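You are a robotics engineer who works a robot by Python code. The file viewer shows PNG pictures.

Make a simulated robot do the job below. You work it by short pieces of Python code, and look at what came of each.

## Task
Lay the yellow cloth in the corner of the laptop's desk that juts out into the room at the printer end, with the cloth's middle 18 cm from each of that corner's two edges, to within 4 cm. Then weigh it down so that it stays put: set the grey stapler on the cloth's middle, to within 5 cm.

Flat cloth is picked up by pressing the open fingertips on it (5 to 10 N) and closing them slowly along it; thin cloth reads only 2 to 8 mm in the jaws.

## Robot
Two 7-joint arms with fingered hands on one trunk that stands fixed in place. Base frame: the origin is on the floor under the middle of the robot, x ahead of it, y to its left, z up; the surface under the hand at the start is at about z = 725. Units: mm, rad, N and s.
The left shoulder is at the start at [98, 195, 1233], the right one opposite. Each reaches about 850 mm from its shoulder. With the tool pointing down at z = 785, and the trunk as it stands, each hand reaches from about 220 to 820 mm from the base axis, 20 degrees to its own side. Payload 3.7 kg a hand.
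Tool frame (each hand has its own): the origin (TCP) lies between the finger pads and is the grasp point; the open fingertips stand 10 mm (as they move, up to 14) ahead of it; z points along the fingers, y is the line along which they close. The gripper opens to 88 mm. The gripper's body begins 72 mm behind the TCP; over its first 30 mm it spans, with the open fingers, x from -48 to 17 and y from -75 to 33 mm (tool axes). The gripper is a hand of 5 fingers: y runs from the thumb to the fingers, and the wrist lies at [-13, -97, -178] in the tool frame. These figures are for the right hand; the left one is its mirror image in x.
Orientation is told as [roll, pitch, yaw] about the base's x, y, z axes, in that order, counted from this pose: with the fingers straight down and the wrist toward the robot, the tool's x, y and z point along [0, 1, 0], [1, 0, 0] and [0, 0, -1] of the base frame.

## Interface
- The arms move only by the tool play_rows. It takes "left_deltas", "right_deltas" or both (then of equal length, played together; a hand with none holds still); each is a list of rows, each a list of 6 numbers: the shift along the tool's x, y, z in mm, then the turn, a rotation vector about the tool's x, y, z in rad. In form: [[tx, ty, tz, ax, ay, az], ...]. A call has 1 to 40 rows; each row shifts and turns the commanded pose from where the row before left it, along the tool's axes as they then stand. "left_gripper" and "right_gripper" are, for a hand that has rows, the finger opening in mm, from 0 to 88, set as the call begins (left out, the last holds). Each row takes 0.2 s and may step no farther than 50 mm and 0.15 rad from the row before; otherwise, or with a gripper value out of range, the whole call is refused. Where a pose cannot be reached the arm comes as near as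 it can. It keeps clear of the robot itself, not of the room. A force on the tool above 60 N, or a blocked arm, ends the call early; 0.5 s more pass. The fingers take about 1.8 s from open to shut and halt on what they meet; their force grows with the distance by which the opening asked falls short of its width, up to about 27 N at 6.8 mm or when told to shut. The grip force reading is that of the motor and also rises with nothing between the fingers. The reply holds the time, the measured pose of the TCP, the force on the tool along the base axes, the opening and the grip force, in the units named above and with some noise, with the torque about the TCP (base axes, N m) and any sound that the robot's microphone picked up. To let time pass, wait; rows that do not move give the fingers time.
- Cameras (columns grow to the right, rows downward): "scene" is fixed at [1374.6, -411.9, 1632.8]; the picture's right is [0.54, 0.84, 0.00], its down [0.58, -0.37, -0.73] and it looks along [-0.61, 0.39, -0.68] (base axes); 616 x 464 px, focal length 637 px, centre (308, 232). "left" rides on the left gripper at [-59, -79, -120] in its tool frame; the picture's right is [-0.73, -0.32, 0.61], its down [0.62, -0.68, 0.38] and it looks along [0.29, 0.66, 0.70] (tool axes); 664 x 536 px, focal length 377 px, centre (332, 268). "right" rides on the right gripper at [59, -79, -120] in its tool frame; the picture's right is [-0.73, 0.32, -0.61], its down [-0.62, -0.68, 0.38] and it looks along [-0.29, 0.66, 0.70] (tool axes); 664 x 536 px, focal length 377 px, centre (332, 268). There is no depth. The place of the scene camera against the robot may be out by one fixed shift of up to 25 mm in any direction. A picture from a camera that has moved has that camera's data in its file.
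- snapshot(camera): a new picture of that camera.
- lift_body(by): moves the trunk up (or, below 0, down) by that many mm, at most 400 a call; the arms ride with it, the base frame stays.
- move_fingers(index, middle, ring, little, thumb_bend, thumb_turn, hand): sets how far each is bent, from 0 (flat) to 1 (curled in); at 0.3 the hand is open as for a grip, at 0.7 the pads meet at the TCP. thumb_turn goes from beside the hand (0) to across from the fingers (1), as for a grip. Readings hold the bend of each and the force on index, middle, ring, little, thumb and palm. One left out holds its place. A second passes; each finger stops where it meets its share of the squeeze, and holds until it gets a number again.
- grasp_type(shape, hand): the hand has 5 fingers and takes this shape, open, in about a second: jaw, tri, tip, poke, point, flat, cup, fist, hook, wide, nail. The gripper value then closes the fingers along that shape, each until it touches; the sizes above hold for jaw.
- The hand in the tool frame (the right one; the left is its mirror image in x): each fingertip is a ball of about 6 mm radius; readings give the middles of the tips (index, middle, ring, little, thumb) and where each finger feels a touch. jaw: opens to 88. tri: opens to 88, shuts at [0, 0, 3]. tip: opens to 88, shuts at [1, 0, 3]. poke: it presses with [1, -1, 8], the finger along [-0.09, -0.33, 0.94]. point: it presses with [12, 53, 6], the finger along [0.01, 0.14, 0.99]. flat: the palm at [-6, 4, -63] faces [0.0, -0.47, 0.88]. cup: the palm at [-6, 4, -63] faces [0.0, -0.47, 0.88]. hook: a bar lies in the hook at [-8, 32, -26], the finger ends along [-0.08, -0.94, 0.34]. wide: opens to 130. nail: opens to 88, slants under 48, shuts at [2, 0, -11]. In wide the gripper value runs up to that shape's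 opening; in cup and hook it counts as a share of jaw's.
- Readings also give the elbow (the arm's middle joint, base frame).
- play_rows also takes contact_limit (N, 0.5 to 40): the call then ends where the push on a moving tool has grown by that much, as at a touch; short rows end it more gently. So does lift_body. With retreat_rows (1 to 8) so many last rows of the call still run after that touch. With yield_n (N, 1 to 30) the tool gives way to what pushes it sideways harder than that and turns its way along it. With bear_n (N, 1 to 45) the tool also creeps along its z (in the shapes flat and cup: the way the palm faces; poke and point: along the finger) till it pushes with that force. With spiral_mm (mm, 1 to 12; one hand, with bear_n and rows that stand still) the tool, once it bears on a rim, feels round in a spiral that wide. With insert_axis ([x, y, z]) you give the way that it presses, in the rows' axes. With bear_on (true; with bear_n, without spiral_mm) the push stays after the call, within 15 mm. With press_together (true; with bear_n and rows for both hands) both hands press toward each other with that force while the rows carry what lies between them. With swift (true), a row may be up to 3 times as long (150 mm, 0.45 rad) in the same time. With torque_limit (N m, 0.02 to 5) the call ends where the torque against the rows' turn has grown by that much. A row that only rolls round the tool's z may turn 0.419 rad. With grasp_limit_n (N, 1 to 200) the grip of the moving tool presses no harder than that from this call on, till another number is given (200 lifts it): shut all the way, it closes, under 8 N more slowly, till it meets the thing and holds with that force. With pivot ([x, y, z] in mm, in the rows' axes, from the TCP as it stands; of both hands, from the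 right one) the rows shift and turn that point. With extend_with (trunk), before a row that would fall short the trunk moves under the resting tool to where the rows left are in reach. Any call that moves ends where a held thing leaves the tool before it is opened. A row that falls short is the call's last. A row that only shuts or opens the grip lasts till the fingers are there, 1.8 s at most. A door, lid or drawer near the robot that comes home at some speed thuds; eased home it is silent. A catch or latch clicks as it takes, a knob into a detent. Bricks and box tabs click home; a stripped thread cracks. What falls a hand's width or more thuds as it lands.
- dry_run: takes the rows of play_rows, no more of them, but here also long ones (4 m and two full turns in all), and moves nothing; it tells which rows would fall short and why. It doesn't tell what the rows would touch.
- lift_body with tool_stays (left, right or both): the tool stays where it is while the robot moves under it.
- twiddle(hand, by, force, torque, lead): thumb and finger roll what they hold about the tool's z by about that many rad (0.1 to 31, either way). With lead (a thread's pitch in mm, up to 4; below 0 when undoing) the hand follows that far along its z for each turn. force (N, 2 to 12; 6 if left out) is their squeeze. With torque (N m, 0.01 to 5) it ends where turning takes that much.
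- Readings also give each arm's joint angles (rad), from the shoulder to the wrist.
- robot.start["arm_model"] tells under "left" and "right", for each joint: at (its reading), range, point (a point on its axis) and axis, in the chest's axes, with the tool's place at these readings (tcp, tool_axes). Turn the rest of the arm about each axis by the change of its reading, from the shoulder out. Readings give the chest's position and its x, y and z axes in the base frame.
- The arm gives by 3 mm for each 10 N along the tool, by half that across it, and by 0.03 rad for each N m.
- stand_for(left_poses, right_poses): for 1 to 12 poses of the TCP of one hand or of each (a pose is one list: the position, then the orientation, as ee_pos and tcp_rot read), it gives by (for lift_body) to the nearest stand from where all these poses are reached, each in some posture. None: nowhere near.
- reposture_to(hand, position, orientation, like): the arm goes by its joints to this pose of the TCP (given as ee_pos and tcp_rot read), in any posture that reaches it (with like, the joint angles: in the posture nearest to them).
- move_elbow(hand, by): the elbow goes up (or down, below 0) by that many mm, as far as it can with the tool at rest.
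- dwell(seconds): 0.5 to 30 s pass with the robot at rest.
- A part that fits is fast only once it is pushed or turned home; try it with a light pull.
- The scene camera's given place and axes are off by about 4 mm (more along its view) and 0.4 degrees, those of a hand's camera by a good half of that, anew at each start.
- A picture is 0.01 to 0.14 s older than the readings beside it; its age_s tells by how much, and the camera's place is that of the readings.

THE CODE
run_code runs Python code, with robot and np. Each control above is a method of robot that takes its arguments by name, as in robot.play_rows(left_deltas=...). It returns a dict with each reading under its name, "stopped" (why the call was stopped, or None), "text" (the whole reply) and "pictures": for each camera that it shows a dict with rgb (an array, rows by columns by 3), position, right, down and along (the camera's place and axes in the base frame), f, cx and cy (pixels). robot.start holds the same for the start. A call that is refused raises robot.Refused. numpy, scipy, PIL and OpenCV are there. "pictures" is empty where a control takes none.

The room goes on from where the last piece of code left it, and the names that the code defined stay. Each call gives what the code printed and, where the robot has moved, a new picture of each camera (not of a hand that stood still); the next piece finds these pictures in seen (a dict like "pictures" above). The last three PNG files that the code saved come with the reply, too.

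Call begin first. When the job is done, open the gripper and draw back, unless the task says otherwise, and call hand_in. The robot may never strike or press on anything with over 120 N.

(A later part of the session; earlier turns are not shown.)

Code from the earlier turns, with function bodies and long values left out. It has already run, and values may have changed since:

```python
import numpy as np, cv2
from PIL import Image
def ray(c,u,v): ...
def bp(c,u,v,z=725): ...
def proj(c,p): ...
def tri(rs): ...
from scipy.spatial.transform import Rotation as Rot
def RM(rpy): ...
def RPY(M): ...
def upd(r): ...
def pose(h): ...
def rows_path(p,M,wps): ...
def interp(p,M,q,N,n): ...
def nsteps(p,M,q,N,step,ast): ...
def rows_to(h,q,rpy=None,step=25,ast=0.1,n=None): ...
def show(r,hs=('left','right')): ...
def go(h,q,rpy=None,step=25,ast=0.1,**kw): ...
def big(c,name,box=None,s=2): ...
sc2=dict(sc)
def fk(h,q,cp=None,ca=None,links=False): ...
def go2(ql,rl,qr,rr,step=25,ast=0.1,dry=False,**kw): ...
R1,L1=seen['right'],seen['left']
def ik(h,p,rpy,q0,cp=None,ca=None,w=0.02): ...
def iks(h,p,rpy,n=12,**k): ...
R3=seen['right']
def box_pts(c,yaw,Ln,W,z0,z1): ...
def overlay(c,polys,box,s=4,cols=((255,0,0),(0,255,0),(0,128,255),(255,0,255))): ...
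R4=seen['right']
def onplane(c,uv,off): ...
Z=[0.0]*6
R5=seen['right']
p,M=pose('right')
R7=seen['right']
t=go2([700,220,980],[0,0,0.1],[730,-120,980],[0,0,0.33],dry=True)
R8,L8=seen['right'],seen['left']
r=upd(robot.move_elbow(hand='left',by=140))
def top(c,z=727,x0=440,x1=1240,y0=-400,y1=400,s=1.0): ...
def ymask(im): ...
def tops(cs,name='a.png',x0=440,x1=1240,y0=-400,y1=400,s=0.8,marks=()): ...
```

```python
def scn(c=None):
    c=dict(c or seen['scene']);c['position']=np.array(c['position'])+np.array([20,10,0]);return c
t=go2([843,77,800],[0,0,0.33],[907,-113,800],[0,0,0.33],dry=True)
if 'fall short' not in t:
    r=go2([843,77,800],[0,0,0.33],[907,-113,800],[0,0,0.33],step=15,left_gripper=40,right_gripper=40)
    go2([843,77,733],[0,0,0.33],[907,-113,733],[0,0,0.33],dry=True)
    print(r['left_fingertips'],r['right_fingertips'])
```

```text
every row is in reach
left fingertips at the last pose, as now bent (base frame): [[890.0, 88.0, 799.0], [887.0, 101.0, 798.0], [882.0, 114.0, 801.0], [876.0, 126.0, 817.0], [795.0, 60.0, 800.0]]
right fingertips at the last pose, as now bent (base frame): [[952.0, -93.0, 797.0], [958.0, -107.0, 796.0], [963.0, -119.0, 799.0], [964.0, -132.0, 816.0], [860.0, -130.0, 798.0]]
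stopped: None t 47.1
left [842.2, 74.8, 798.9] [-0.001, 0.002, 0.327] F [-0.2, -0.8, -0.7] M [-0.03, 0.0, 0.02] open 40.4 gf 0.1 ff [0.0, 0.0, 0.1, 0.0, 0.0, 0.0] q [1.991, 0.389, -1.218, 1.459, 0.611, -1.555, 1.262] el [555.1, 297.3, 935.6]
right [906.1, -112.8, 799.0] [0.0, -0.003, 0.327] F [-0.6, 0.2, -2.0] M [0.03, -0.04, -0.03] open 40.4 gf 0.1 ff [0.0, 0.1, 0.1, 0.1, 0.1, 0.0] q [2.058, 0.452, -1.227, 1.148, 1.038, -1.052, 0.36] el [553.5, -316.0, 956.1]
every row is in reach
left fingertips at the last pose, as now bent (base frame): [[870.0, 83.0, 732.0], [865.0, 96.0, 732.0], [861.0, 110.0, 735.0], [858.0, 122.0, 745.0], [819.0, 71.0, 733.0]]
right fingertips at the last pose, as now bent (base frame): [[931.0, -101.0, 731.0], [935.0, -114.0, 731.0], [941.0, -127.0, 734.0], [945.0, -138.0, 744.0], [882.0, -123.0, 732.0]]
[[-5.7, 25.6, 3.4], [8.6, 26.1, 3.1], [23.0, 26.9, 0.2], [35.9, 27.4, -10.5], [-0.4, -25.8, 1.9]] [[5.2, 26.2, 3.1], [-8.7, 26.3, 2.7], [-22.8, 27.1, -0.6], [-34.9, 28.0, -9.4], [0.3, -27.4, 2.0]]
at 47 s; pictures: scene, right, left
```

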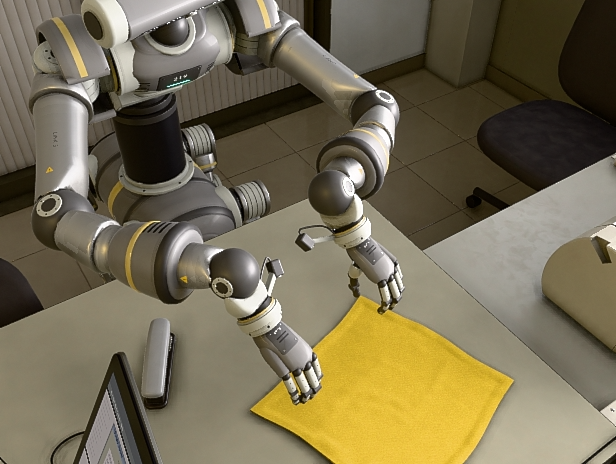

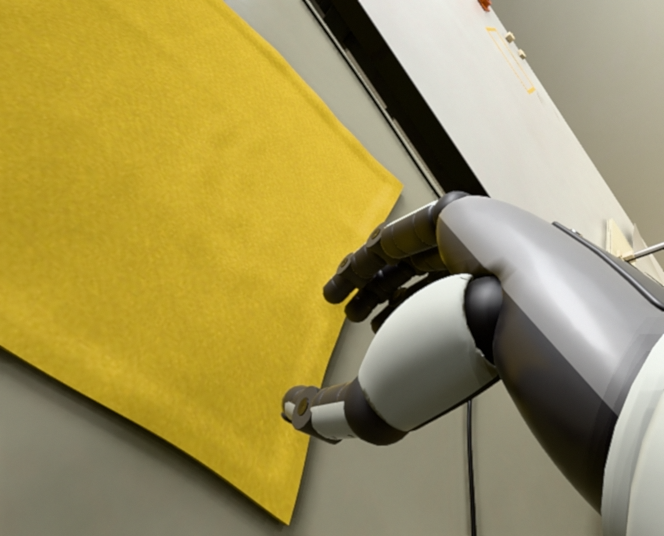

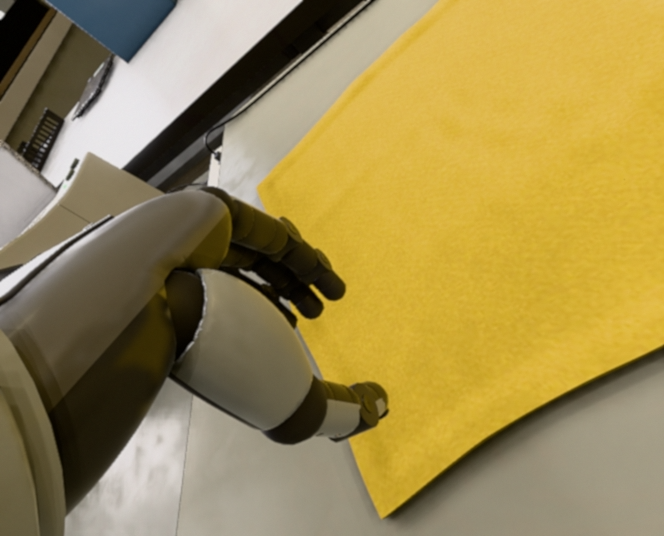

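```python
O=[0,-0.02,0.33]
r=go2([843,77,748],O,[907,-113,748],O,step=10,contact_limit=4)
r=go('left',[843,77,729],O,step=1.5,contact_limit=3)
r=go('right',[907,-113,729],O,step=1.5,contact_limit=3)
r=upd(robot.dwell(seconds=0.6));show(r);print(r['left_mean force'],r['right_mean force'],r['left_touch'] if 'left_touch' in r else None,r.get('right_touch'))
```

```text
stopped: None t 49.6
left [842.1, 79.3, 750.1] [-0.005, -0.024, 0.327] F [0.3, 0.5, 0.5] M [-0.04, 0.02, -0.02] open 40.4 gf 0.0 ff [0.1, 0.0, 0.1, 0.0, 0.2, 0.0] q [1.922, 0.396, -1.267, 1.443, 0.534, -1.466, 1.311] el [549.1, 295.0, 913.1]
right [908.9, -114.2, 749.8] [-0.005, -0.016, 0.326] F [-0.4, 0.8, 0.1] M [0.01, -0.01, -0.01] open 40.4 gf 0.1 ff [0.0, 0.0, 0.0, 0.0, 0.1, 0.0] q [1.997, 0.436, -1.267, 1.093, 1.011, -0.939, 0.358] el [551.5, -307.6, 935.7]
stopped: stopped in row 12 (left hand): the force on the tool changed by as much as was asked; the commanded pose now lies on the row's line, as far along as the tool got t 52.5
left [843.5, 79.1, 737.4] [0.001, -0.018, 0.334] F [0.9, -0.9, 1.7] M [0.03, 0.02, 0.03] open 39.2 gf 0.0 ff [0.1, 0.0, 0.0, 0.1, 0.1, 0.1] q [1.906, 0.382, -1.269, 1.414, 0.52, -1.45, 1.311] el [545.9, 293.4, 908.3]
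stopped: stopped in row 11 (right hand): the force on the tool changed by as much as was asked; the commanded pose now lies on the row's line, as far along as the tool got t 55.3
right [905.8, -113.2, 737.3] [-0.005, -0.016, 0.326] F [-1.0, -0.6, 2.1] M [0.0, 0.01, -0.07] open 40.4 gf 0.0 ff [0.0, 0.1, 0.0, 0.1, 0.1, 0.0] q [1.977, 0.436, -1.265, 1.089, 0.998, -0.922, 0.358] el [549.2, -307.0, 932.0]
stopped: None t 55.9
left [843.2, 79.2, 737.6] [0.002, -0.019, 0.333] F [-0.5, 0.0, 0.9] M [-0.01, 0.03, 0.02] open 40.6 gf 0.0 ff [0.0, 0.0, 0.0, 0.0, 0.0, 0.1] q [1.906, 0.382, -1.269, 1.415, 0.52, -1.452, 1.311] el [546.1, 292.0, 905.4]
right [905.9, -113.2, 737.4] [-0.005, -0.016, 0.326] F [1.2, -0.4, 0.9] M [-0.01, -0.02, 0.03] open 40.4 gf 0.0 ff [0.1, 0.0, 0.0, 0.1, 0.0, 0.0] q [1.977, 0.436, -1.267, 1.089, 0.998, -0.922, 0.358] el [546.3, -313.3, 932.0]
[0.6, -0.2, 1.37] [0.11, -0.49, 1.55] None None
at 56 s; pictures: scene, right, left
```

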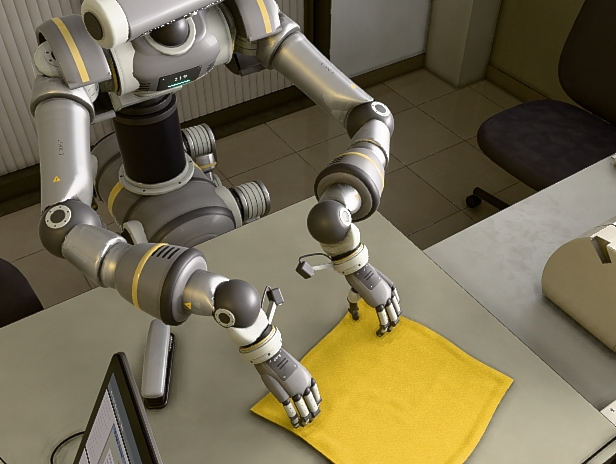

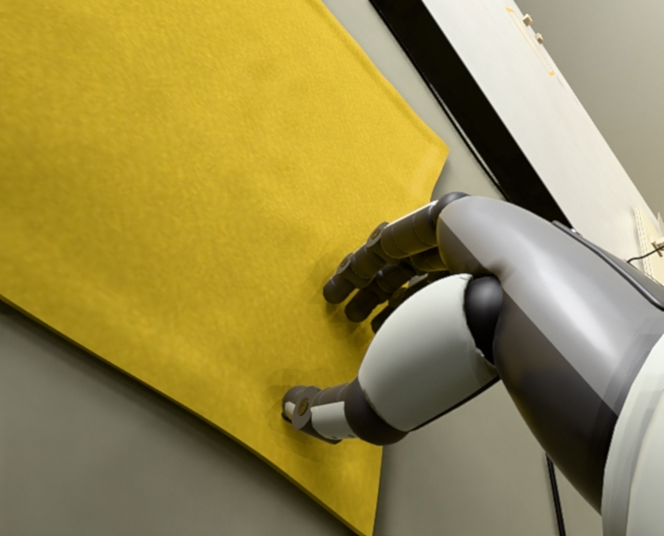

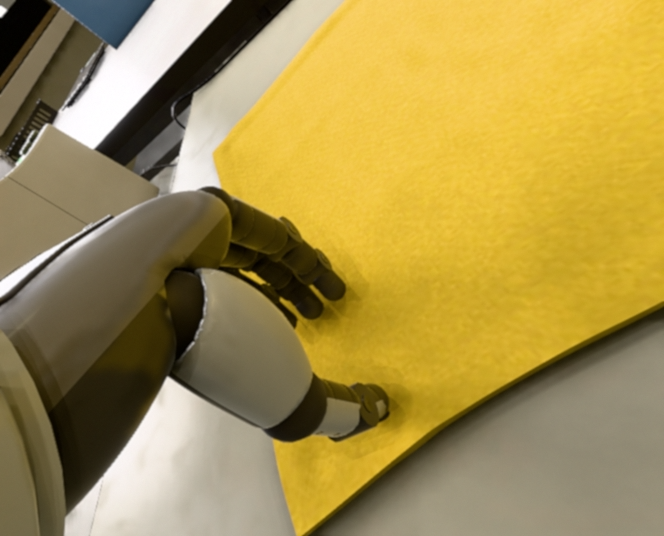

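```python
def Rz(a): return Rot.from_euler('z',a).as_matrix()
def slide(dm,dth,n,bear=4,spread=0,**kw):
    pl,Ml=pose('left');pr,Mr=pose('right');m=(pl+pr)/2;m[2]=0
    a={}
    for h,p,M in (('left',pl,Ml),('right',pr,Mr)):
        o=p-m;e=np.array([o[0],o[1],0]);e/=np.linalg.norm(e)
        w=[(m+np.array([dm[0],dm[1],0])*i/n+Rz(dth*i/n)@(o+e*spread/2*i/n),Rz(dth*i/n)@M) for i in range(1,n+1)]
        a[h+'_deltas']=rows_path(p,M,w)
    t=robot.dry_run(**a)['text']
    if 'fall short' in t: print(t);return None
    for k in a: a[k]=[Z]*3+a[k]
    r=upd(robot.play_rows(**a,bear_n=bear,**kw));show(r);return r
r=slide((-35,10),-0.09,8)
print(r['text'][:400])
```

```text
stopped: None t 58.6
left [818.7, 89.7, 737.6] [-0.003, -0.019, 0.246] F [0.6, -0.6, 4.5] M [-0.02, 0.07, 0.02] open 40.6 gf 0.0 ff [0.1, 0.0, 0.0, 0.1, 0.1, 0.0] q [1.869, 0.48, -1.262, 1.567, 0.531, -1.436, 1.276] el [531.1, 322.8, 901.7]
right [863.4, -106.0, 737.0] [-0.002, -0.022, 0.242] F [0.8, -0.9, 4.7] M [0.01, 0.08, -0.01] open 40.4 gf 0.1 ff [0.0, 0.0, 0.0, 0.0, 0.1, 0.1] q [1.923, 0.532, -1.267, 1.37, 0.826, -1.023, 0.649] el [533.2, -340.9, 919.4]
time_s: 58.6
left_ee_pos: [818.7, 89.7, 737.6]
left_tcp_rot: [-0.003, -0.019, 0.246]
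left_ft_force: [0.6, -0.6, 4.5]
left_moment: [-0.02, 0.07, 0.02]
left_opening: 40.6
left_grip_force: 0.0
left_shape: jaw
left_bend: [0.52, 0.52, 0.52, 0.52, 0.52, 1.0]
left_finger forces: [0.1, 0.0, 0.0, 0.1, 0.1, 0.0]
left_fingertips: [[-5.7, 25.6, 3.4], [8.6, 26.1, 3.1], [23.0, 26.9, 0.2], [35.9, 27.4, -10.5], [
at 59 s; pictures: scene, right, left
```

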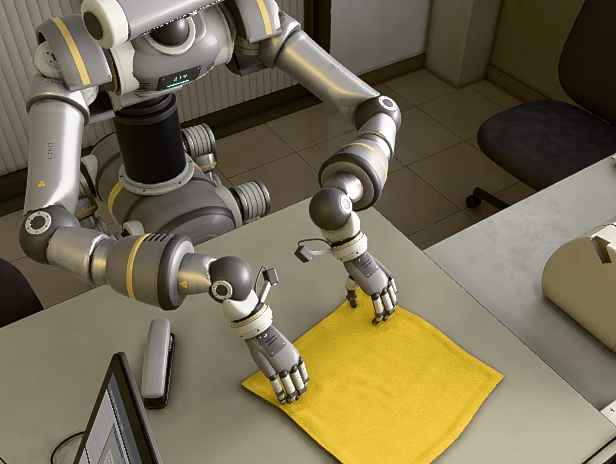

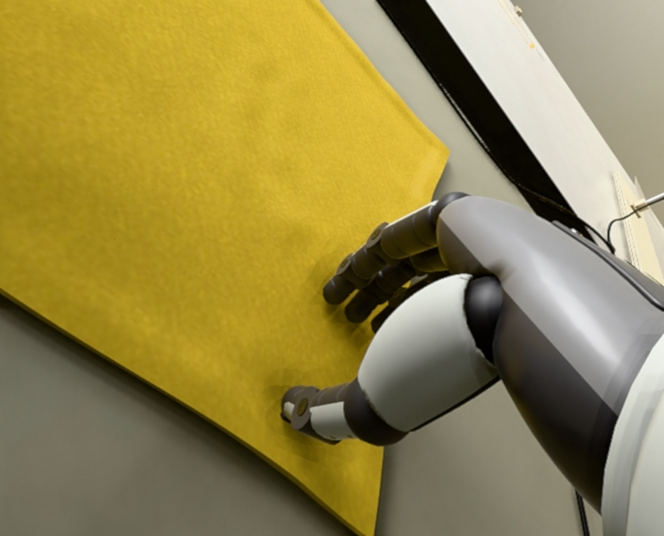

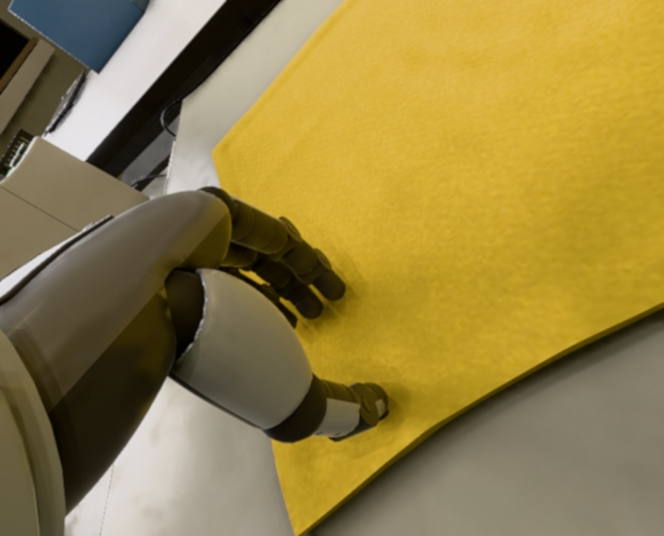

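```python
r=slide((-90,48),-0.244,20)
```

```text
stopped: None t 63.7
left [752.1, 140.6, 737.1] [0.004, -0.02, -0.005] F [-0.4, -0.4, 4.4] M [-0.01, 0.04, -0.01] open 39.4 gf 0.2 ff [0.0, 0.0, 0.0, 0.0, 0.0, 0.0] q [1.784, 0.771, -1.239, 1.906, 0.597, -1.314, 1.114] el [476.1, 406.1, 905.1]
right [749.5, -60.5, 737.1] [0.0, -0.023, -0.002] F [1.4, 0.6, 4.0] M [0.0, 0.03, 0.03] open 39.8 gf 0.1 ff [0.1, 0.0, 0.0, 0.0, 0.1, 0.0] q [1.796, 0.562, -1.262, 1.852, 0.52, -1.442, 1.197] el [512.4, -346.6, 885.4]
at 64 s; pictures: scene, right, left
```

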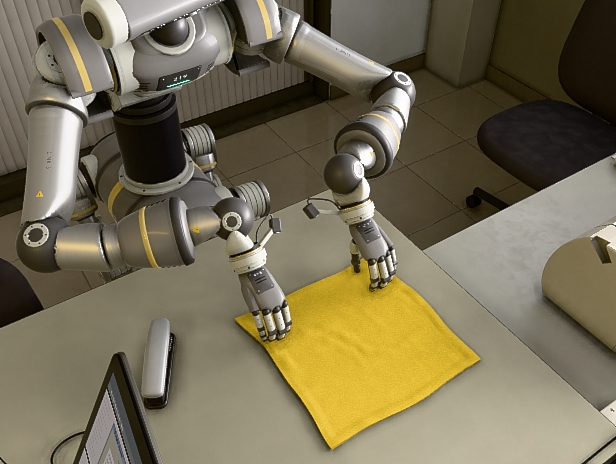

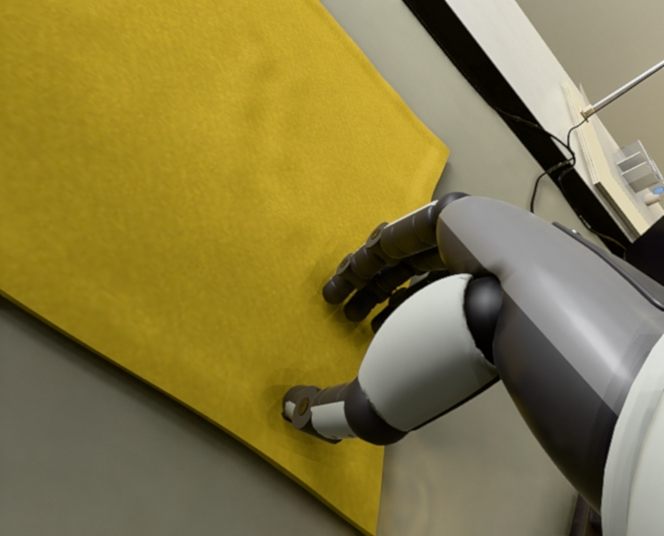

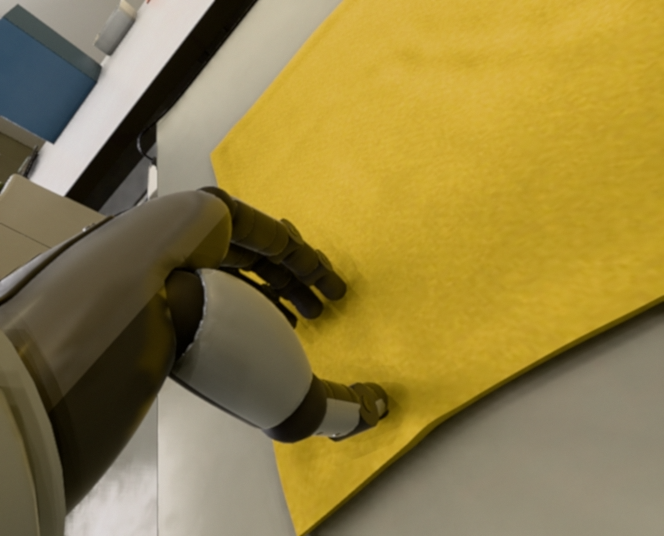

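```python
pl0,_=pose('left');pr0,_=pose('right')
r=go2(pl0+[0,0,25],None,pr0+[0,0,25],None,step=5)
r=upd(robot.lift_body(by=110));show(r);print(r['chest position'],r['trunk travel left (down, up)'])
c=robot.snapshot(camera='scene')['pictures']['scene']
tops([scn(c)])
```

```text
stopped: None t 65.3
left [752.0, 140.7, 758.6] [0.006, -0.019, -0.005] F [-0.1, 0.8, 0.8] M [0.01, -0.01, -0.03] open 40.3 gf 0.0 ff [0.0, 0.0, 0.0, 0.1, 0.1, 0.1] q [1.815, 0.777, -1.211, 1.93, 0.641, -1.36, 1.096] el [481.4, 406.4, 915.0]
right [750.4, -59.9, 759.1] [-0.004, -0.02, -0.002] F [-0.1, -0.5, 0.2] M [-0.01, 0.04, 0.0] open 40.0 gf 0.0 ff [0.0, 0.0, 0.0, 0.0, 0.0, 0.0] q [1.824, 0.56, -1.232, 1.876, 0.557, -1.489, 1.182] el [516.2, -347.7, 894.7]
stopped: None t 67.2
left [753.1, 139.9, 866.5] [0.003, -0.016, -0.003] F [0.8, 0.2, -0.4] M [-0.03, -0.03, -0.02] open 40.3 gf 0.0 ff [0.1, 0.0, 0.0, 0.0, 0.0, 0.0] q [1.248, 0.469, -0.773, 1.541, 0.476, -1.368, 0.668] el [409.1, 328.2, 964.4]
right [751.1, -60.1, 866.1] [-0.007, -0.016, -0.003] F [-0.1, 0.3, -0.7] M [-0.03, 0.01, 0.0] open 40.0 gf 0.1 ff [0.1, 0.0, 0.0, 0.0, 0.0, 0.0] q [1.258, 0.272, -0.787, 1.485, 0.333, -1.447, 0.723] el [422.5, -265.4, 955.8]
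[146.7, 0.4, 1156.7] [-172.0, 244.0]
area cm2 934 centroid 857.0 43.0 x 700.0 1014.0 y -120.0 200.0
at 67 s; pictures: scene, right, left, a.png
```

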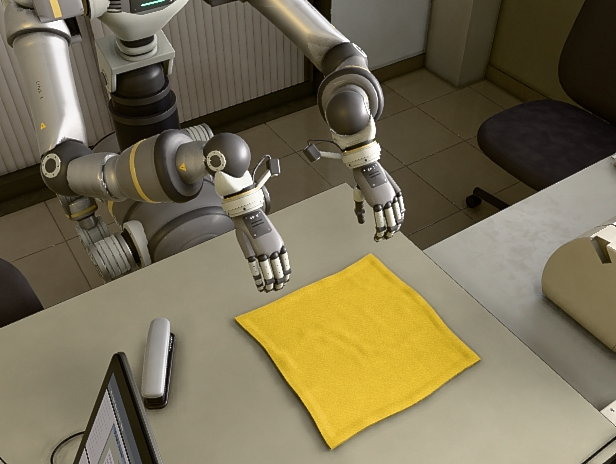

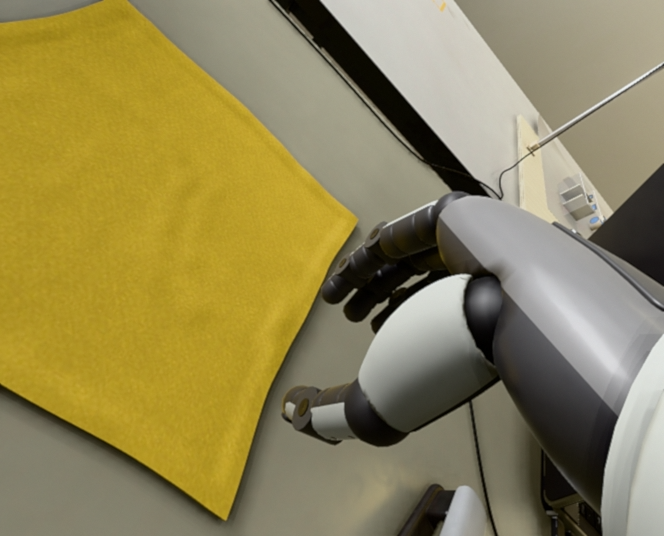

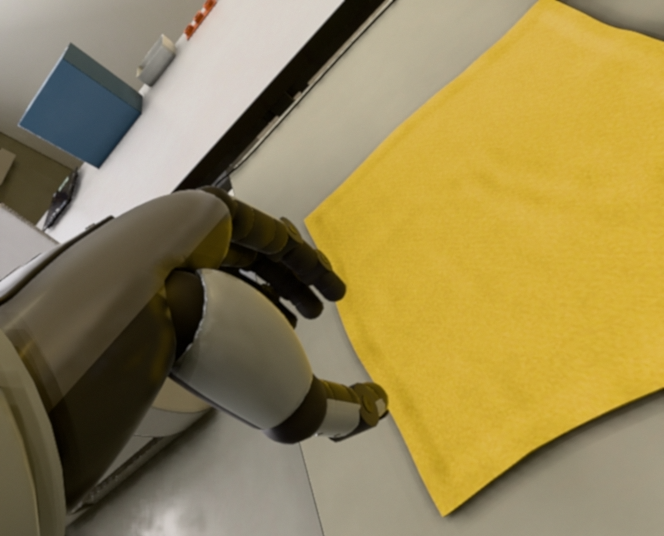

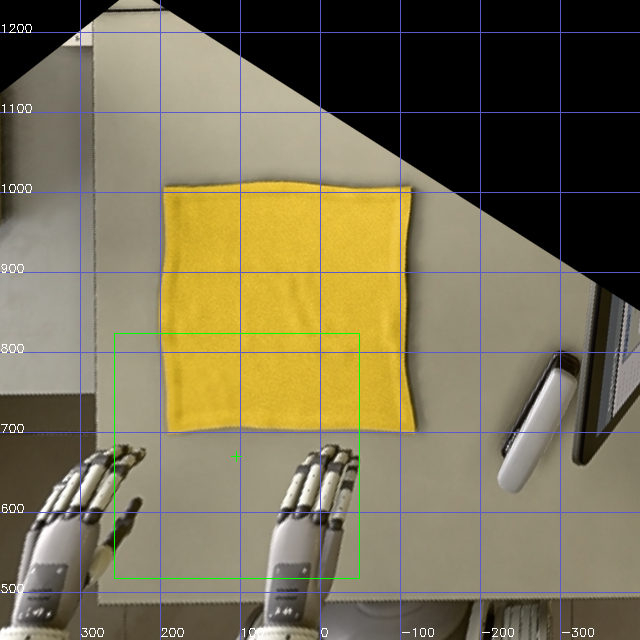

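```python
O=[0,-0.02,0]
t=go2([752,141,737],O,[752,-60,737],O,dry=True)
if 'fall short' not in t:
    r=go2([752,141,760],O,[752,-60,760],O,step=15)
    r=go2([752,141,740],O,[752,-60,740],O,step=4,contact_limit=3)
    r=upd(robot.play_rows(left_deltas=[Z]*5,right_deltas=[Z]*5,bear_n=4));show(r)
    if min(r['left_elbow'][2],r['right_elbow'][2])>850:
        r=slide((-110,48),0,20)
```

```text
every row is in reach
left fingertips at the last pose, as now bent (base frame): [[777.0, 137.0, 737.0], [777.0, 151.0, 737.0], [778.0, 165.0, 740.0], [779.0, 178.0, 750.0], [724.0, 142.0, 737.0]]
right fingertips at the last pose, as now bent (base frame): [[777.0, -55.0, 738.0], [777.0, -69.0, 738.0], [778.0, -83.0, 741.0], [779.0, -95.0, 751.0], [724.0, -60.0, 738.0]]
stopped: None t 69.2
left [751.5, 142.8, 762.1] [0.002, -0.021, -0.003] F [-0.1, 0.1, 0.0] M [-0.01, 0.0, -0.01] open 40.3 gf 0.1 ff [0.1, 0.0, 0.1, 0.1, 0.1, 0.1] q [1.117, 0.424, -0.808, 1.368, 0.37, -1.121, 0.672] el [387.2, 310.3, 930.5]
right [751.0, -59.7, 764.6] [0.003, -0.024, 0.0] F [0.5, -0.1, -0.2] M [-0.01, 0.03, 0.03] open 40.0 gf 0.1 ff [0.0, 0.1, 0.0, 0.1, 0.0, 0.0] q [1.134, 0.241, -0.822, 1.311, 0.234, -1.19, 0.742] el [399.9, -254.9, 921.7]
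stopped: None t 71.0
left [752.1, 139.5, 740.4] [0.002, -0.021, 0.004] F [1.0, 0.0, 0.4] M [0.0, 0.0, -0.02] open 40.3 gf 0.0 ff [0.1, 0.0, 0.0, 0.0, 0.0, 0.0] q [1.098, 0.4, -0.813, 1.319, 0.339, -1.077, 0.684] el [381.3, 301.0, 923.7]
right [752.5, -61.0, 739.1] [0.003, -0.024, 0.0] F [0.3, 0.5, 0.1] M [0.0, -0.04, 0.0] open 40.0 gf 0.0 ff [0.0, 0.0, 0.0, 0.0, 0.0, 0.1] q [1.117, 0.223, -0.829, 1.244, 0.215, -1.122, 0.744] el [398.8, -247.6, 914.7]
stopped: None t 72.5
left [751.5, 138.9, 737.0] [0.002, -0.021, 0.004] F [-0.6, 0.5, 5.1] M [0.0, 0.03, 0.0] open 39.2 gf 0.1 ff [0.0, 0.1, 0.1, 0.0, 0.0, 0.0] q [1.096, 0.394, -0.815, 1.306, 0.335, -1.066, 0.682] el [385.3, 302.2, 921.9]
right [752.3, -59.9, 737.8] [0.003, -0.022, 0.0] F [-1.1, 0.1, 5.2] M [-0.05, 0.14, 0.02] open 39.2 gf 0.0 ff [0.0, 0.1, 0.0, 0.0, 0.0, 0.0] q [1.117, 0.22, -0.829, 1.23, 0.215, -1.114, 0.742] el [394.1, -247.9, 914.0]
stopped: None t 77.6
left [642.4, 186.5, 737.4] [0.002, -0.022, 0.006] F [1.0, -1.0, 4.8] M [0.01, 0.08, 0.0] open 39.9 gf 0.0 ff [0.1, 0.0, 0.0, 0.0, 0.1, 0.0] q [0.815, 0.667, -0.742, 1.792, 0.305, -1.161, 0.801] el [294.9, 385.5, 909.4]
right [641.8, -11.1, 737.5] [0.003, -0.024, -0.002] F [0.2, 0.3, 4.9] M [-0.04, 0.08, 0.0] open 39.8 gf 0.0 ff [0.0, 0.0, 0.0, 0.1, 0.0, 0.0] q [0.899, 0.248, -0.88, 1.651, 0.031, -1.356, 0.901] el [337.1, -255.6, 870.3]
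at 78 s; pictures: scene, right, left
```

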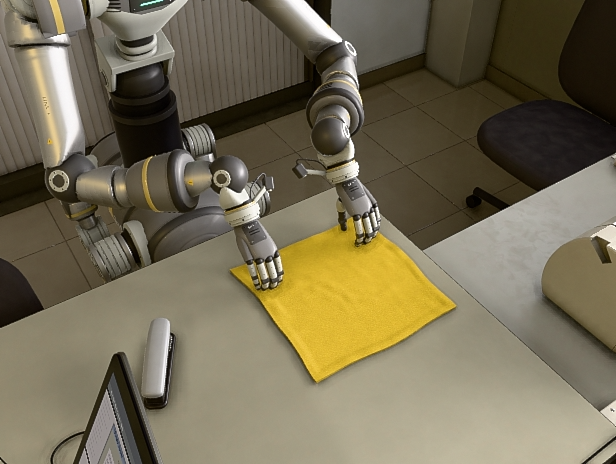

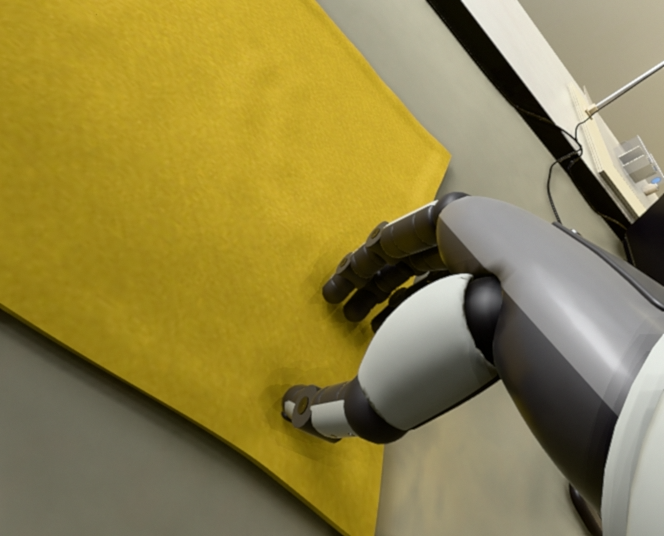

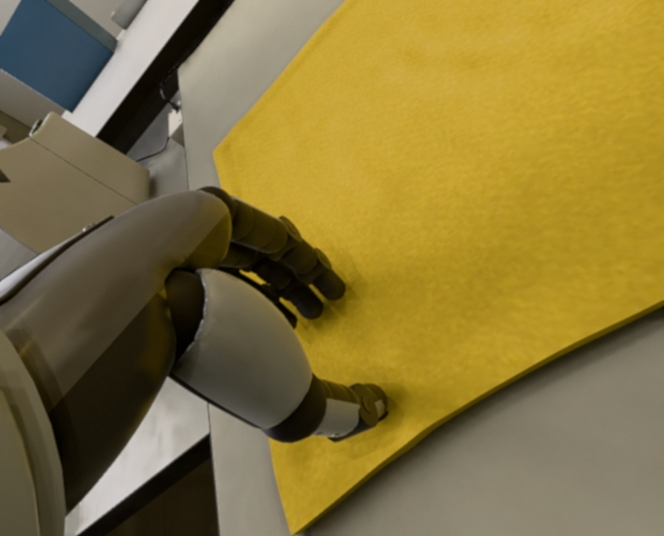

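```python
r=slide((-78,11),0,16)
if r is not None:
    pl0,_=pose('left');pr0,_=pose('right')
    r=go2(pl0+[0,0,25],None,pr0+[0,0,25],None,step=5)
    t=go2([560,380,930],[0,0,0],[600,-80,920],[0,0,0.6],dry=True)
```

```text
stopped: None t 81.9
left [565.3, 198.4, 738.2] [0.002, -0.022, 0.006] F [1.1, 0.3, 4.7] M [0.0, 0.13, 0.0] open 39.8 gf 0.2 ff [0.0, 0.0, 0.0, 0.0, 0.1, 0.0] q [0.609, 0.803, -0.696, 2.056, 0.232, -1.192, 0.911] el [239.7, 417.5, 917.9]
right [565.8, -0.8, 738.4] [0.003, -0.024, -0.002] F [0.2, 0.0, 3.6] M [-0.04, 0.1, -0.04] open 40.3 gf 0.2 ff [0.0, 0.0, 0.0, 0.1, 0.0, 0.1] q [0.75, 0.281, -0.927, 1.89, -0.086, -1.482, 0.963] el [295.2, -261.5, 850.4]
stopped: None t 83.4
left [562.7, 198.1, 759.1] [0.002, -0.022, 0.006] F [-0.3, -0.5, 0.3] M [-0.02, 0.0, 0.0] open 40.6 gf 0.1 ff [0.0, 0.1, 0.1, 0.0, 0.0, 0.0] q [0.627, 0.82, -0.677, 2.114, 0.267, -1.251, 0.906] el [242.2, 427.1, 920.8]
right [563.7, -0.5, 760.8] [0.003, -0.024, -0.002] F [-0.3, 0.3, 0.3] M [0.01, 0.0, 0.04] open 40.8 gf 0.1 ff [0.0, 0.0, 0.0, 0.0, 0.0, 0.1] q [0.768, 0.274, -0.909, 1.946, -0.07, -1.55, 0.941] el [298.6, -262.5, 852.1]
every row is in reach
left fingertips at the last pose, as now bent (base frame): [[587.0, 375.0, 927.0], [587.0, 389.0, 926.0], [588.0, 403.0, 930.0], [589.0, 417.0, 940.0], [534.0, 380.0, 927.0]]
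right fingertips at the last pose, as now bent (base frame): [[620.0, -61.0, 916.0], [629.0, -74.0, 916.0], [637.0, -84.0, 919.0], [644.0, -93.0, 929.0], [579.0, -95.0, 916.0]]
at 83 s; pictures: scene, right, left
```

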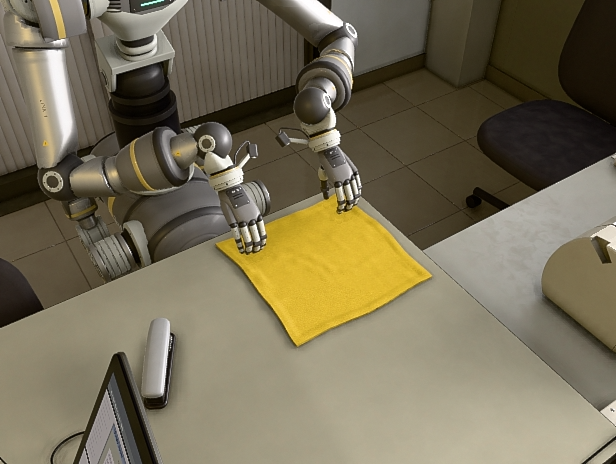

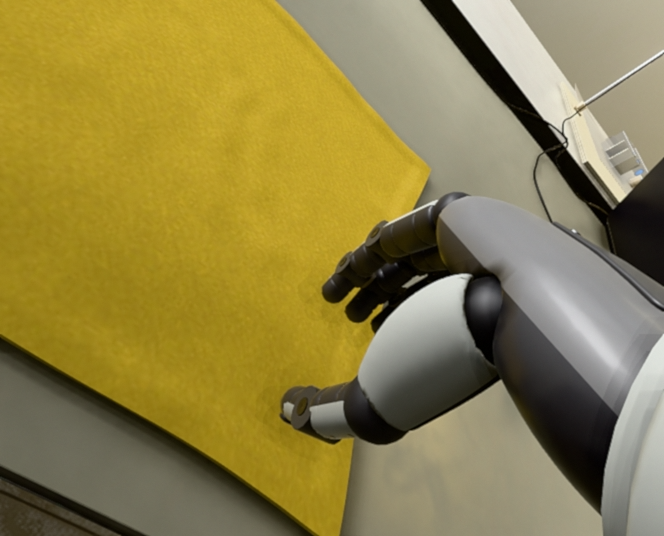

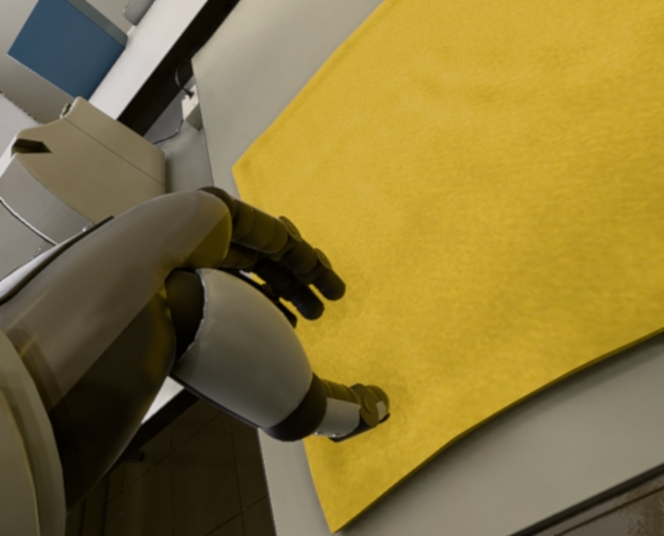

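```python
r=go2([570,210,820],[0,0,0],[575,-20,820],[0,0,0.1],step=20)
r=go2([570,370,950],[0,0,-0.2],[620,-160,930],[0,0,0.9],step=20,left_gripper=88,right_gripper=88)
cs=[robot.snapshot(camera=k)['pictures'][k] for k in ('scene','right','left')]
tops([scn(cs[0]),cs[1],cs[2]],x0=440,x1=940,y0=-150,y1=350,s=1.0)
```

```text
stopped: None t 84.6
left [570.2, 211.2, 822.0] [0.0, 0.002, 0.002] F [-0.8, 1.1, 0.6] M [0.01, -0.01, 0.02] open 40.6 gf 0.1 ff [0.0, 0.0, 0.0, 0.0, 0.0, 0.0] q [0.723, 0.876, -0.602, 2.197, 0.449, -1.384, 0.86] el [261.7, 439.4, 944.2]
right [574.7, -22.0, 818.9] [0.001, 0.004, 0.1] F [-0.3, -0.7, -0.5] M [-0.03, -0.01, -0.01] open 40.8 gf 0.1 ff [0.0, 0.0, 0.0, 0.0, 0.0, 0.0] q [0.862, 0.325, -0.829, 2.054, 0.127, -1.649, 0.808] el [324.9, -282.9, 869.9]
stopped: None t 87.2
left [572.9, 370.3, 947.4] [-0.002, -0.002, -0.202] F [0.7, -0.9, 0.4] M [-0.02, 0.01, 0.0] open 80.4 gf 0.1 ff [0.0, 0.0, 0.0, 0.0, 0.0, 0.0] q [0.621, 1.513, -0.271, 2.072, 1.274, -0.949, 0.389] el [195.4, 524.2, 1128.7]
right [622.1, -158.7, 930.3] [-0.003, 0.0, 0.898] F [-0.8, 0.5, -0.4] M [-0.05, 0.01, 0.01] open 88.1 gf 0.1 ff [0.1, 0.0, 0.0, 0.0, 0.0, 0.1] q [1.086, 0.724, -0.506, 1.939, 1.159, -1.454, -0.148] el [348.4, -403.3, 964.7]
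area cm2 941 centroid 664.0 100.0 x 507.0 823.0 y -63.0 258.0
area cm2 892 centroid 668.0 103.0 x 514.0 821.0 y -53.0 259.0
area cm2 505 centroid 718.0 146.0 x 538.0 825.0 y -11.0 261.0
at 87 s; pictures: scene, right, left, a.png
```

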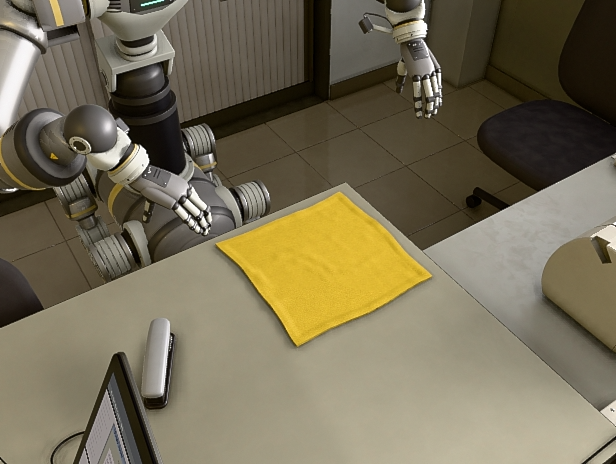

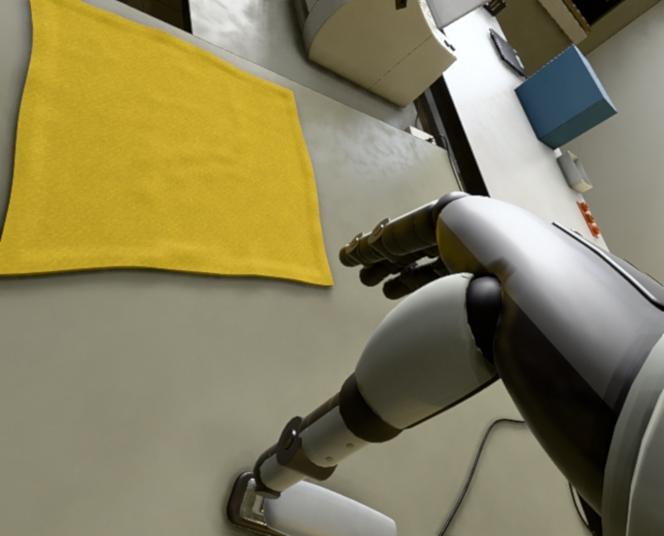

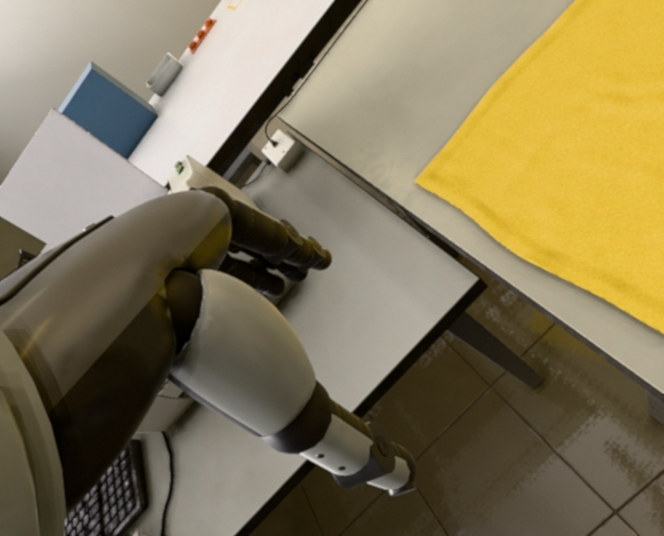

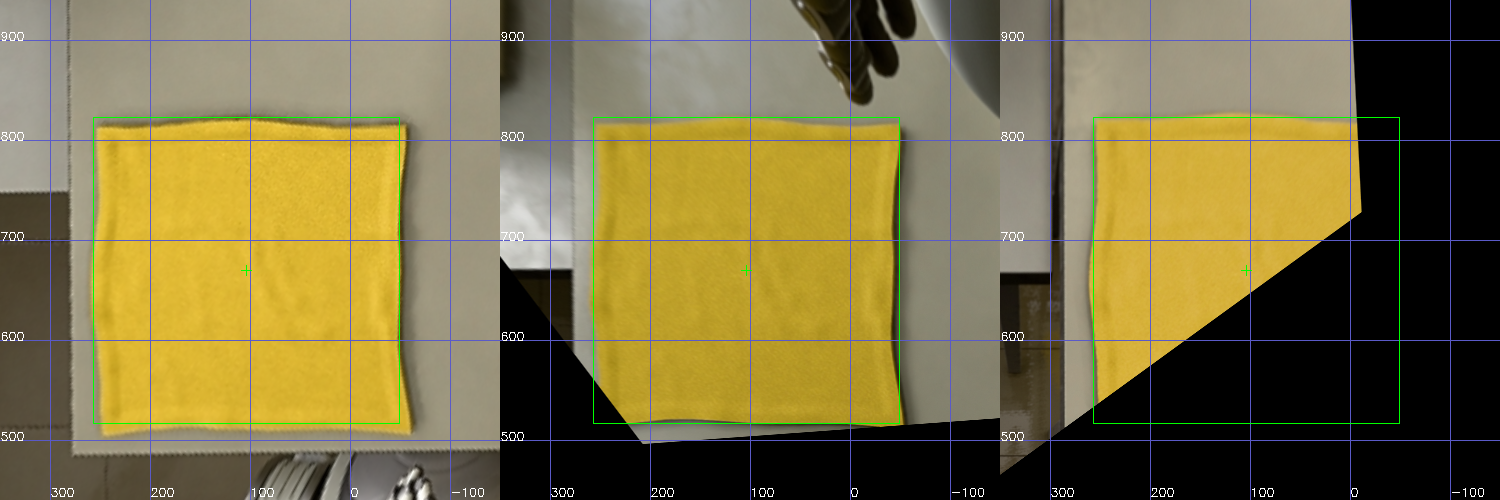

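```python
r=go('right',[700,-300,870],[0,0,1.0],step=15)
R9=robot.snapshot(camera='right')['pictures']['right']
def st_model(cx,cy,yaw):
    u=np.array([np.cos(yaw),np.sin(yaw),0]);v=np.array([-u[1],u[0],0]);c=np.array([cx,cy,0.])
    base=[c+u*a+v*b+[0,0,731] for a,b in ((-73,-18),(73,-18),(73,18),(-73,18))]
    low=[c+u*a+v*b+[0,0,768-0.14*a] for a,b in ((-68,-17),(70,-17),(70,17),(-68,17))]
    return [base,low]
def boxof(c,p,w=130):
    q=proj(c,p).round().astype(int);return (q[0]-w,q[1]-w,q[0]+w,q[1]+w)
m0=st_model(721,-99,-0.32);m1=st_model(722,-272,-0.60)
ims=[overlay(R3,m0,boxof(R3,[721,-99,755]),2),overlay(R1,m0,boxof(R1,[721,-99,755]),2),overlay(sc2,m0,boxof(sc2,[721,-99,755],65),4),
     overlay(R9,m1,boxof(R9,[722,-272,755]),2),overlay(R7,m1,boxof(R7,[722,-272,755]),2),overlay(scn(cs[0]),m1,boxof(sc2,[722,-272,755],65),4)]
Image.fromarray(np.vstack([np.hstack(ims[:3]),np.hstack(ims[3:])])).save('a.png')
```

```text
stopped: None t 92.0
right [700.3, -297.5, 870.0] [0.002, -0.005, 1.006] F [-0.3, 0.3, -0.3] M [0.0, -0.02, -0.01] open 88.1 gf 0.1 ff [0.0, 0.0, 0.0, 0.0, 0.1, 0.1] q [1.148, 0.747, -0.452, 1.333, 1.361, -1.396, -0.822] el [358.7, -409.8, 984.5]
at 92 s; pictures: scene, right, a.png
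```

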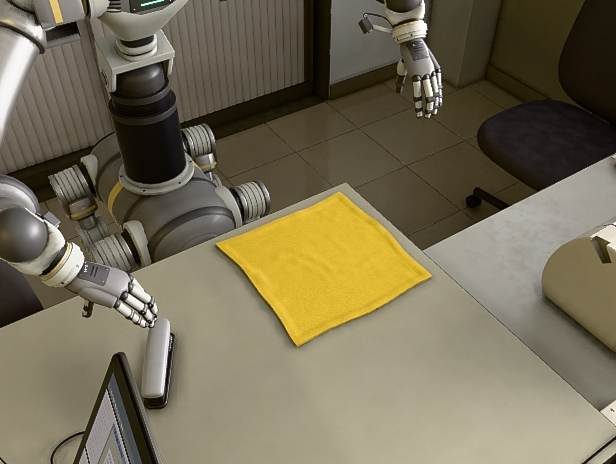

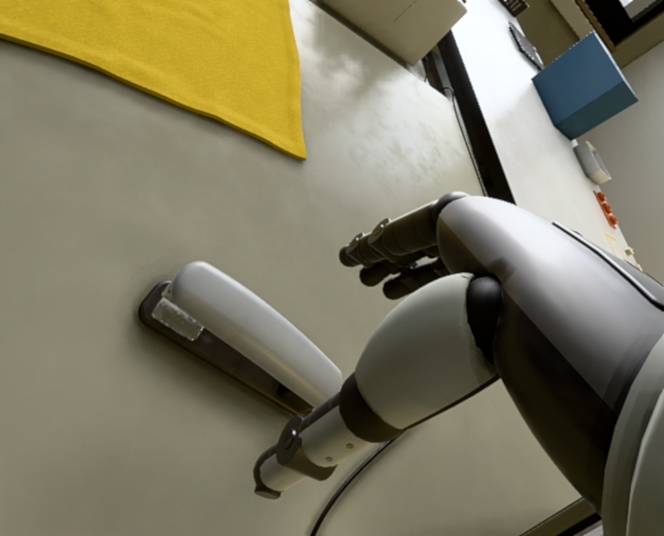

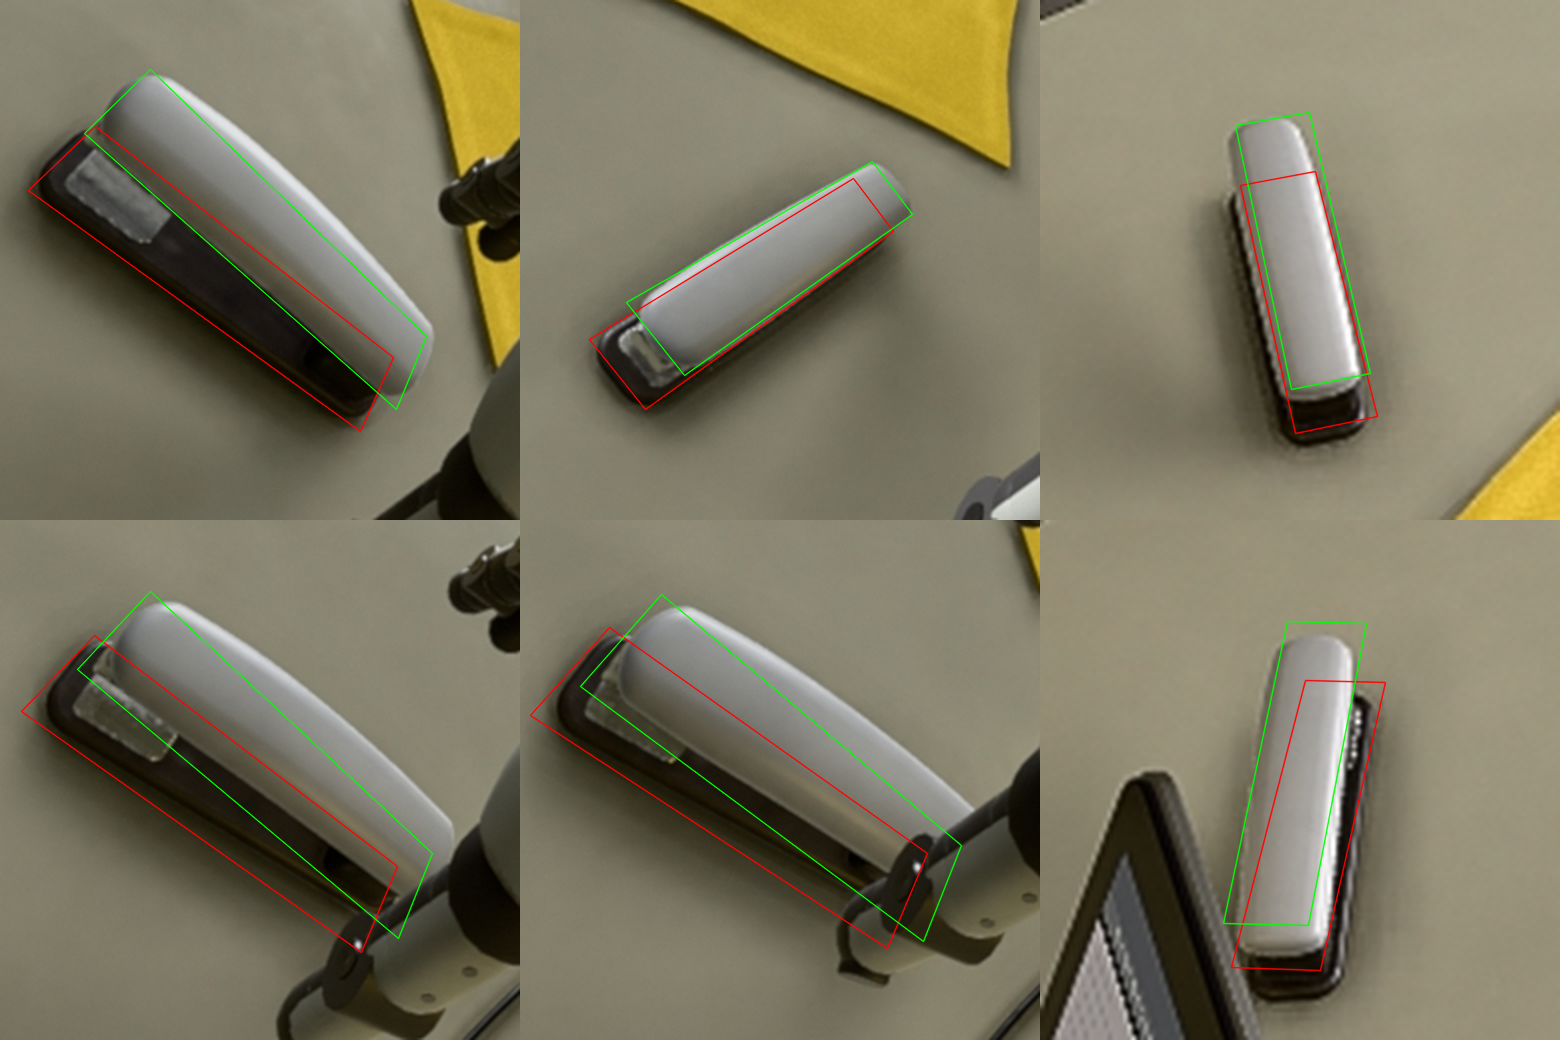

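```python
r=go('right',[729,-272,825],[0,0,1.04],step=15)
r=go('right',[729,-272,772],[0,0,1.04],step=10,contact_limit=4)
R10=robot.snapshot(camera='right')['pictures']['right']
m1=st_model(729,-272,-0.53)
bx=(90,150,490,500)
ims=[overlay(R4,m0,bx,2),overlay(R10,m1,bx,2)]
ims2=[overlay(R5,m0,bx,2),overlay(R9,m1,bx,2)]
Image.fromarray(np.vstack([np.hstack(ims),np.hstack(ims2)])).save('a.png')
```

```text
stopped: None t 95.3
right [729.4, -273.7, 826.3] [0.0, 0.003, 1.037] F [0.0, 1.0, 0.0] M [0.01, 0.02, -0.01] open 88.1 gf 0.1 ff [0.0, 0.1, 0.0, 0.1, 0.1, 0.0] q [1.206, 0.62, -0.511, 1.127, 1.307, -1.339, -0.944] el [386.4, -374.9, 971.0]
stopped: None t 97.8
right [727.9, -272.4, 769.5] [0.0, 0.005, 1.037] F [0.6, -0.2, 0.1] M [0.04, -0.01, 0.0] open 88.1 gf 0.0 ff [0.0, 0.1, 0.1, 0.0, 0.0, 0.0] q [1.155, 0.574, -0.515, 1.025, 1.295, -1.253, -1.045] el [380.0, -362.8, 961.5]
at 98 s; pictures: scene, right, a.png
```

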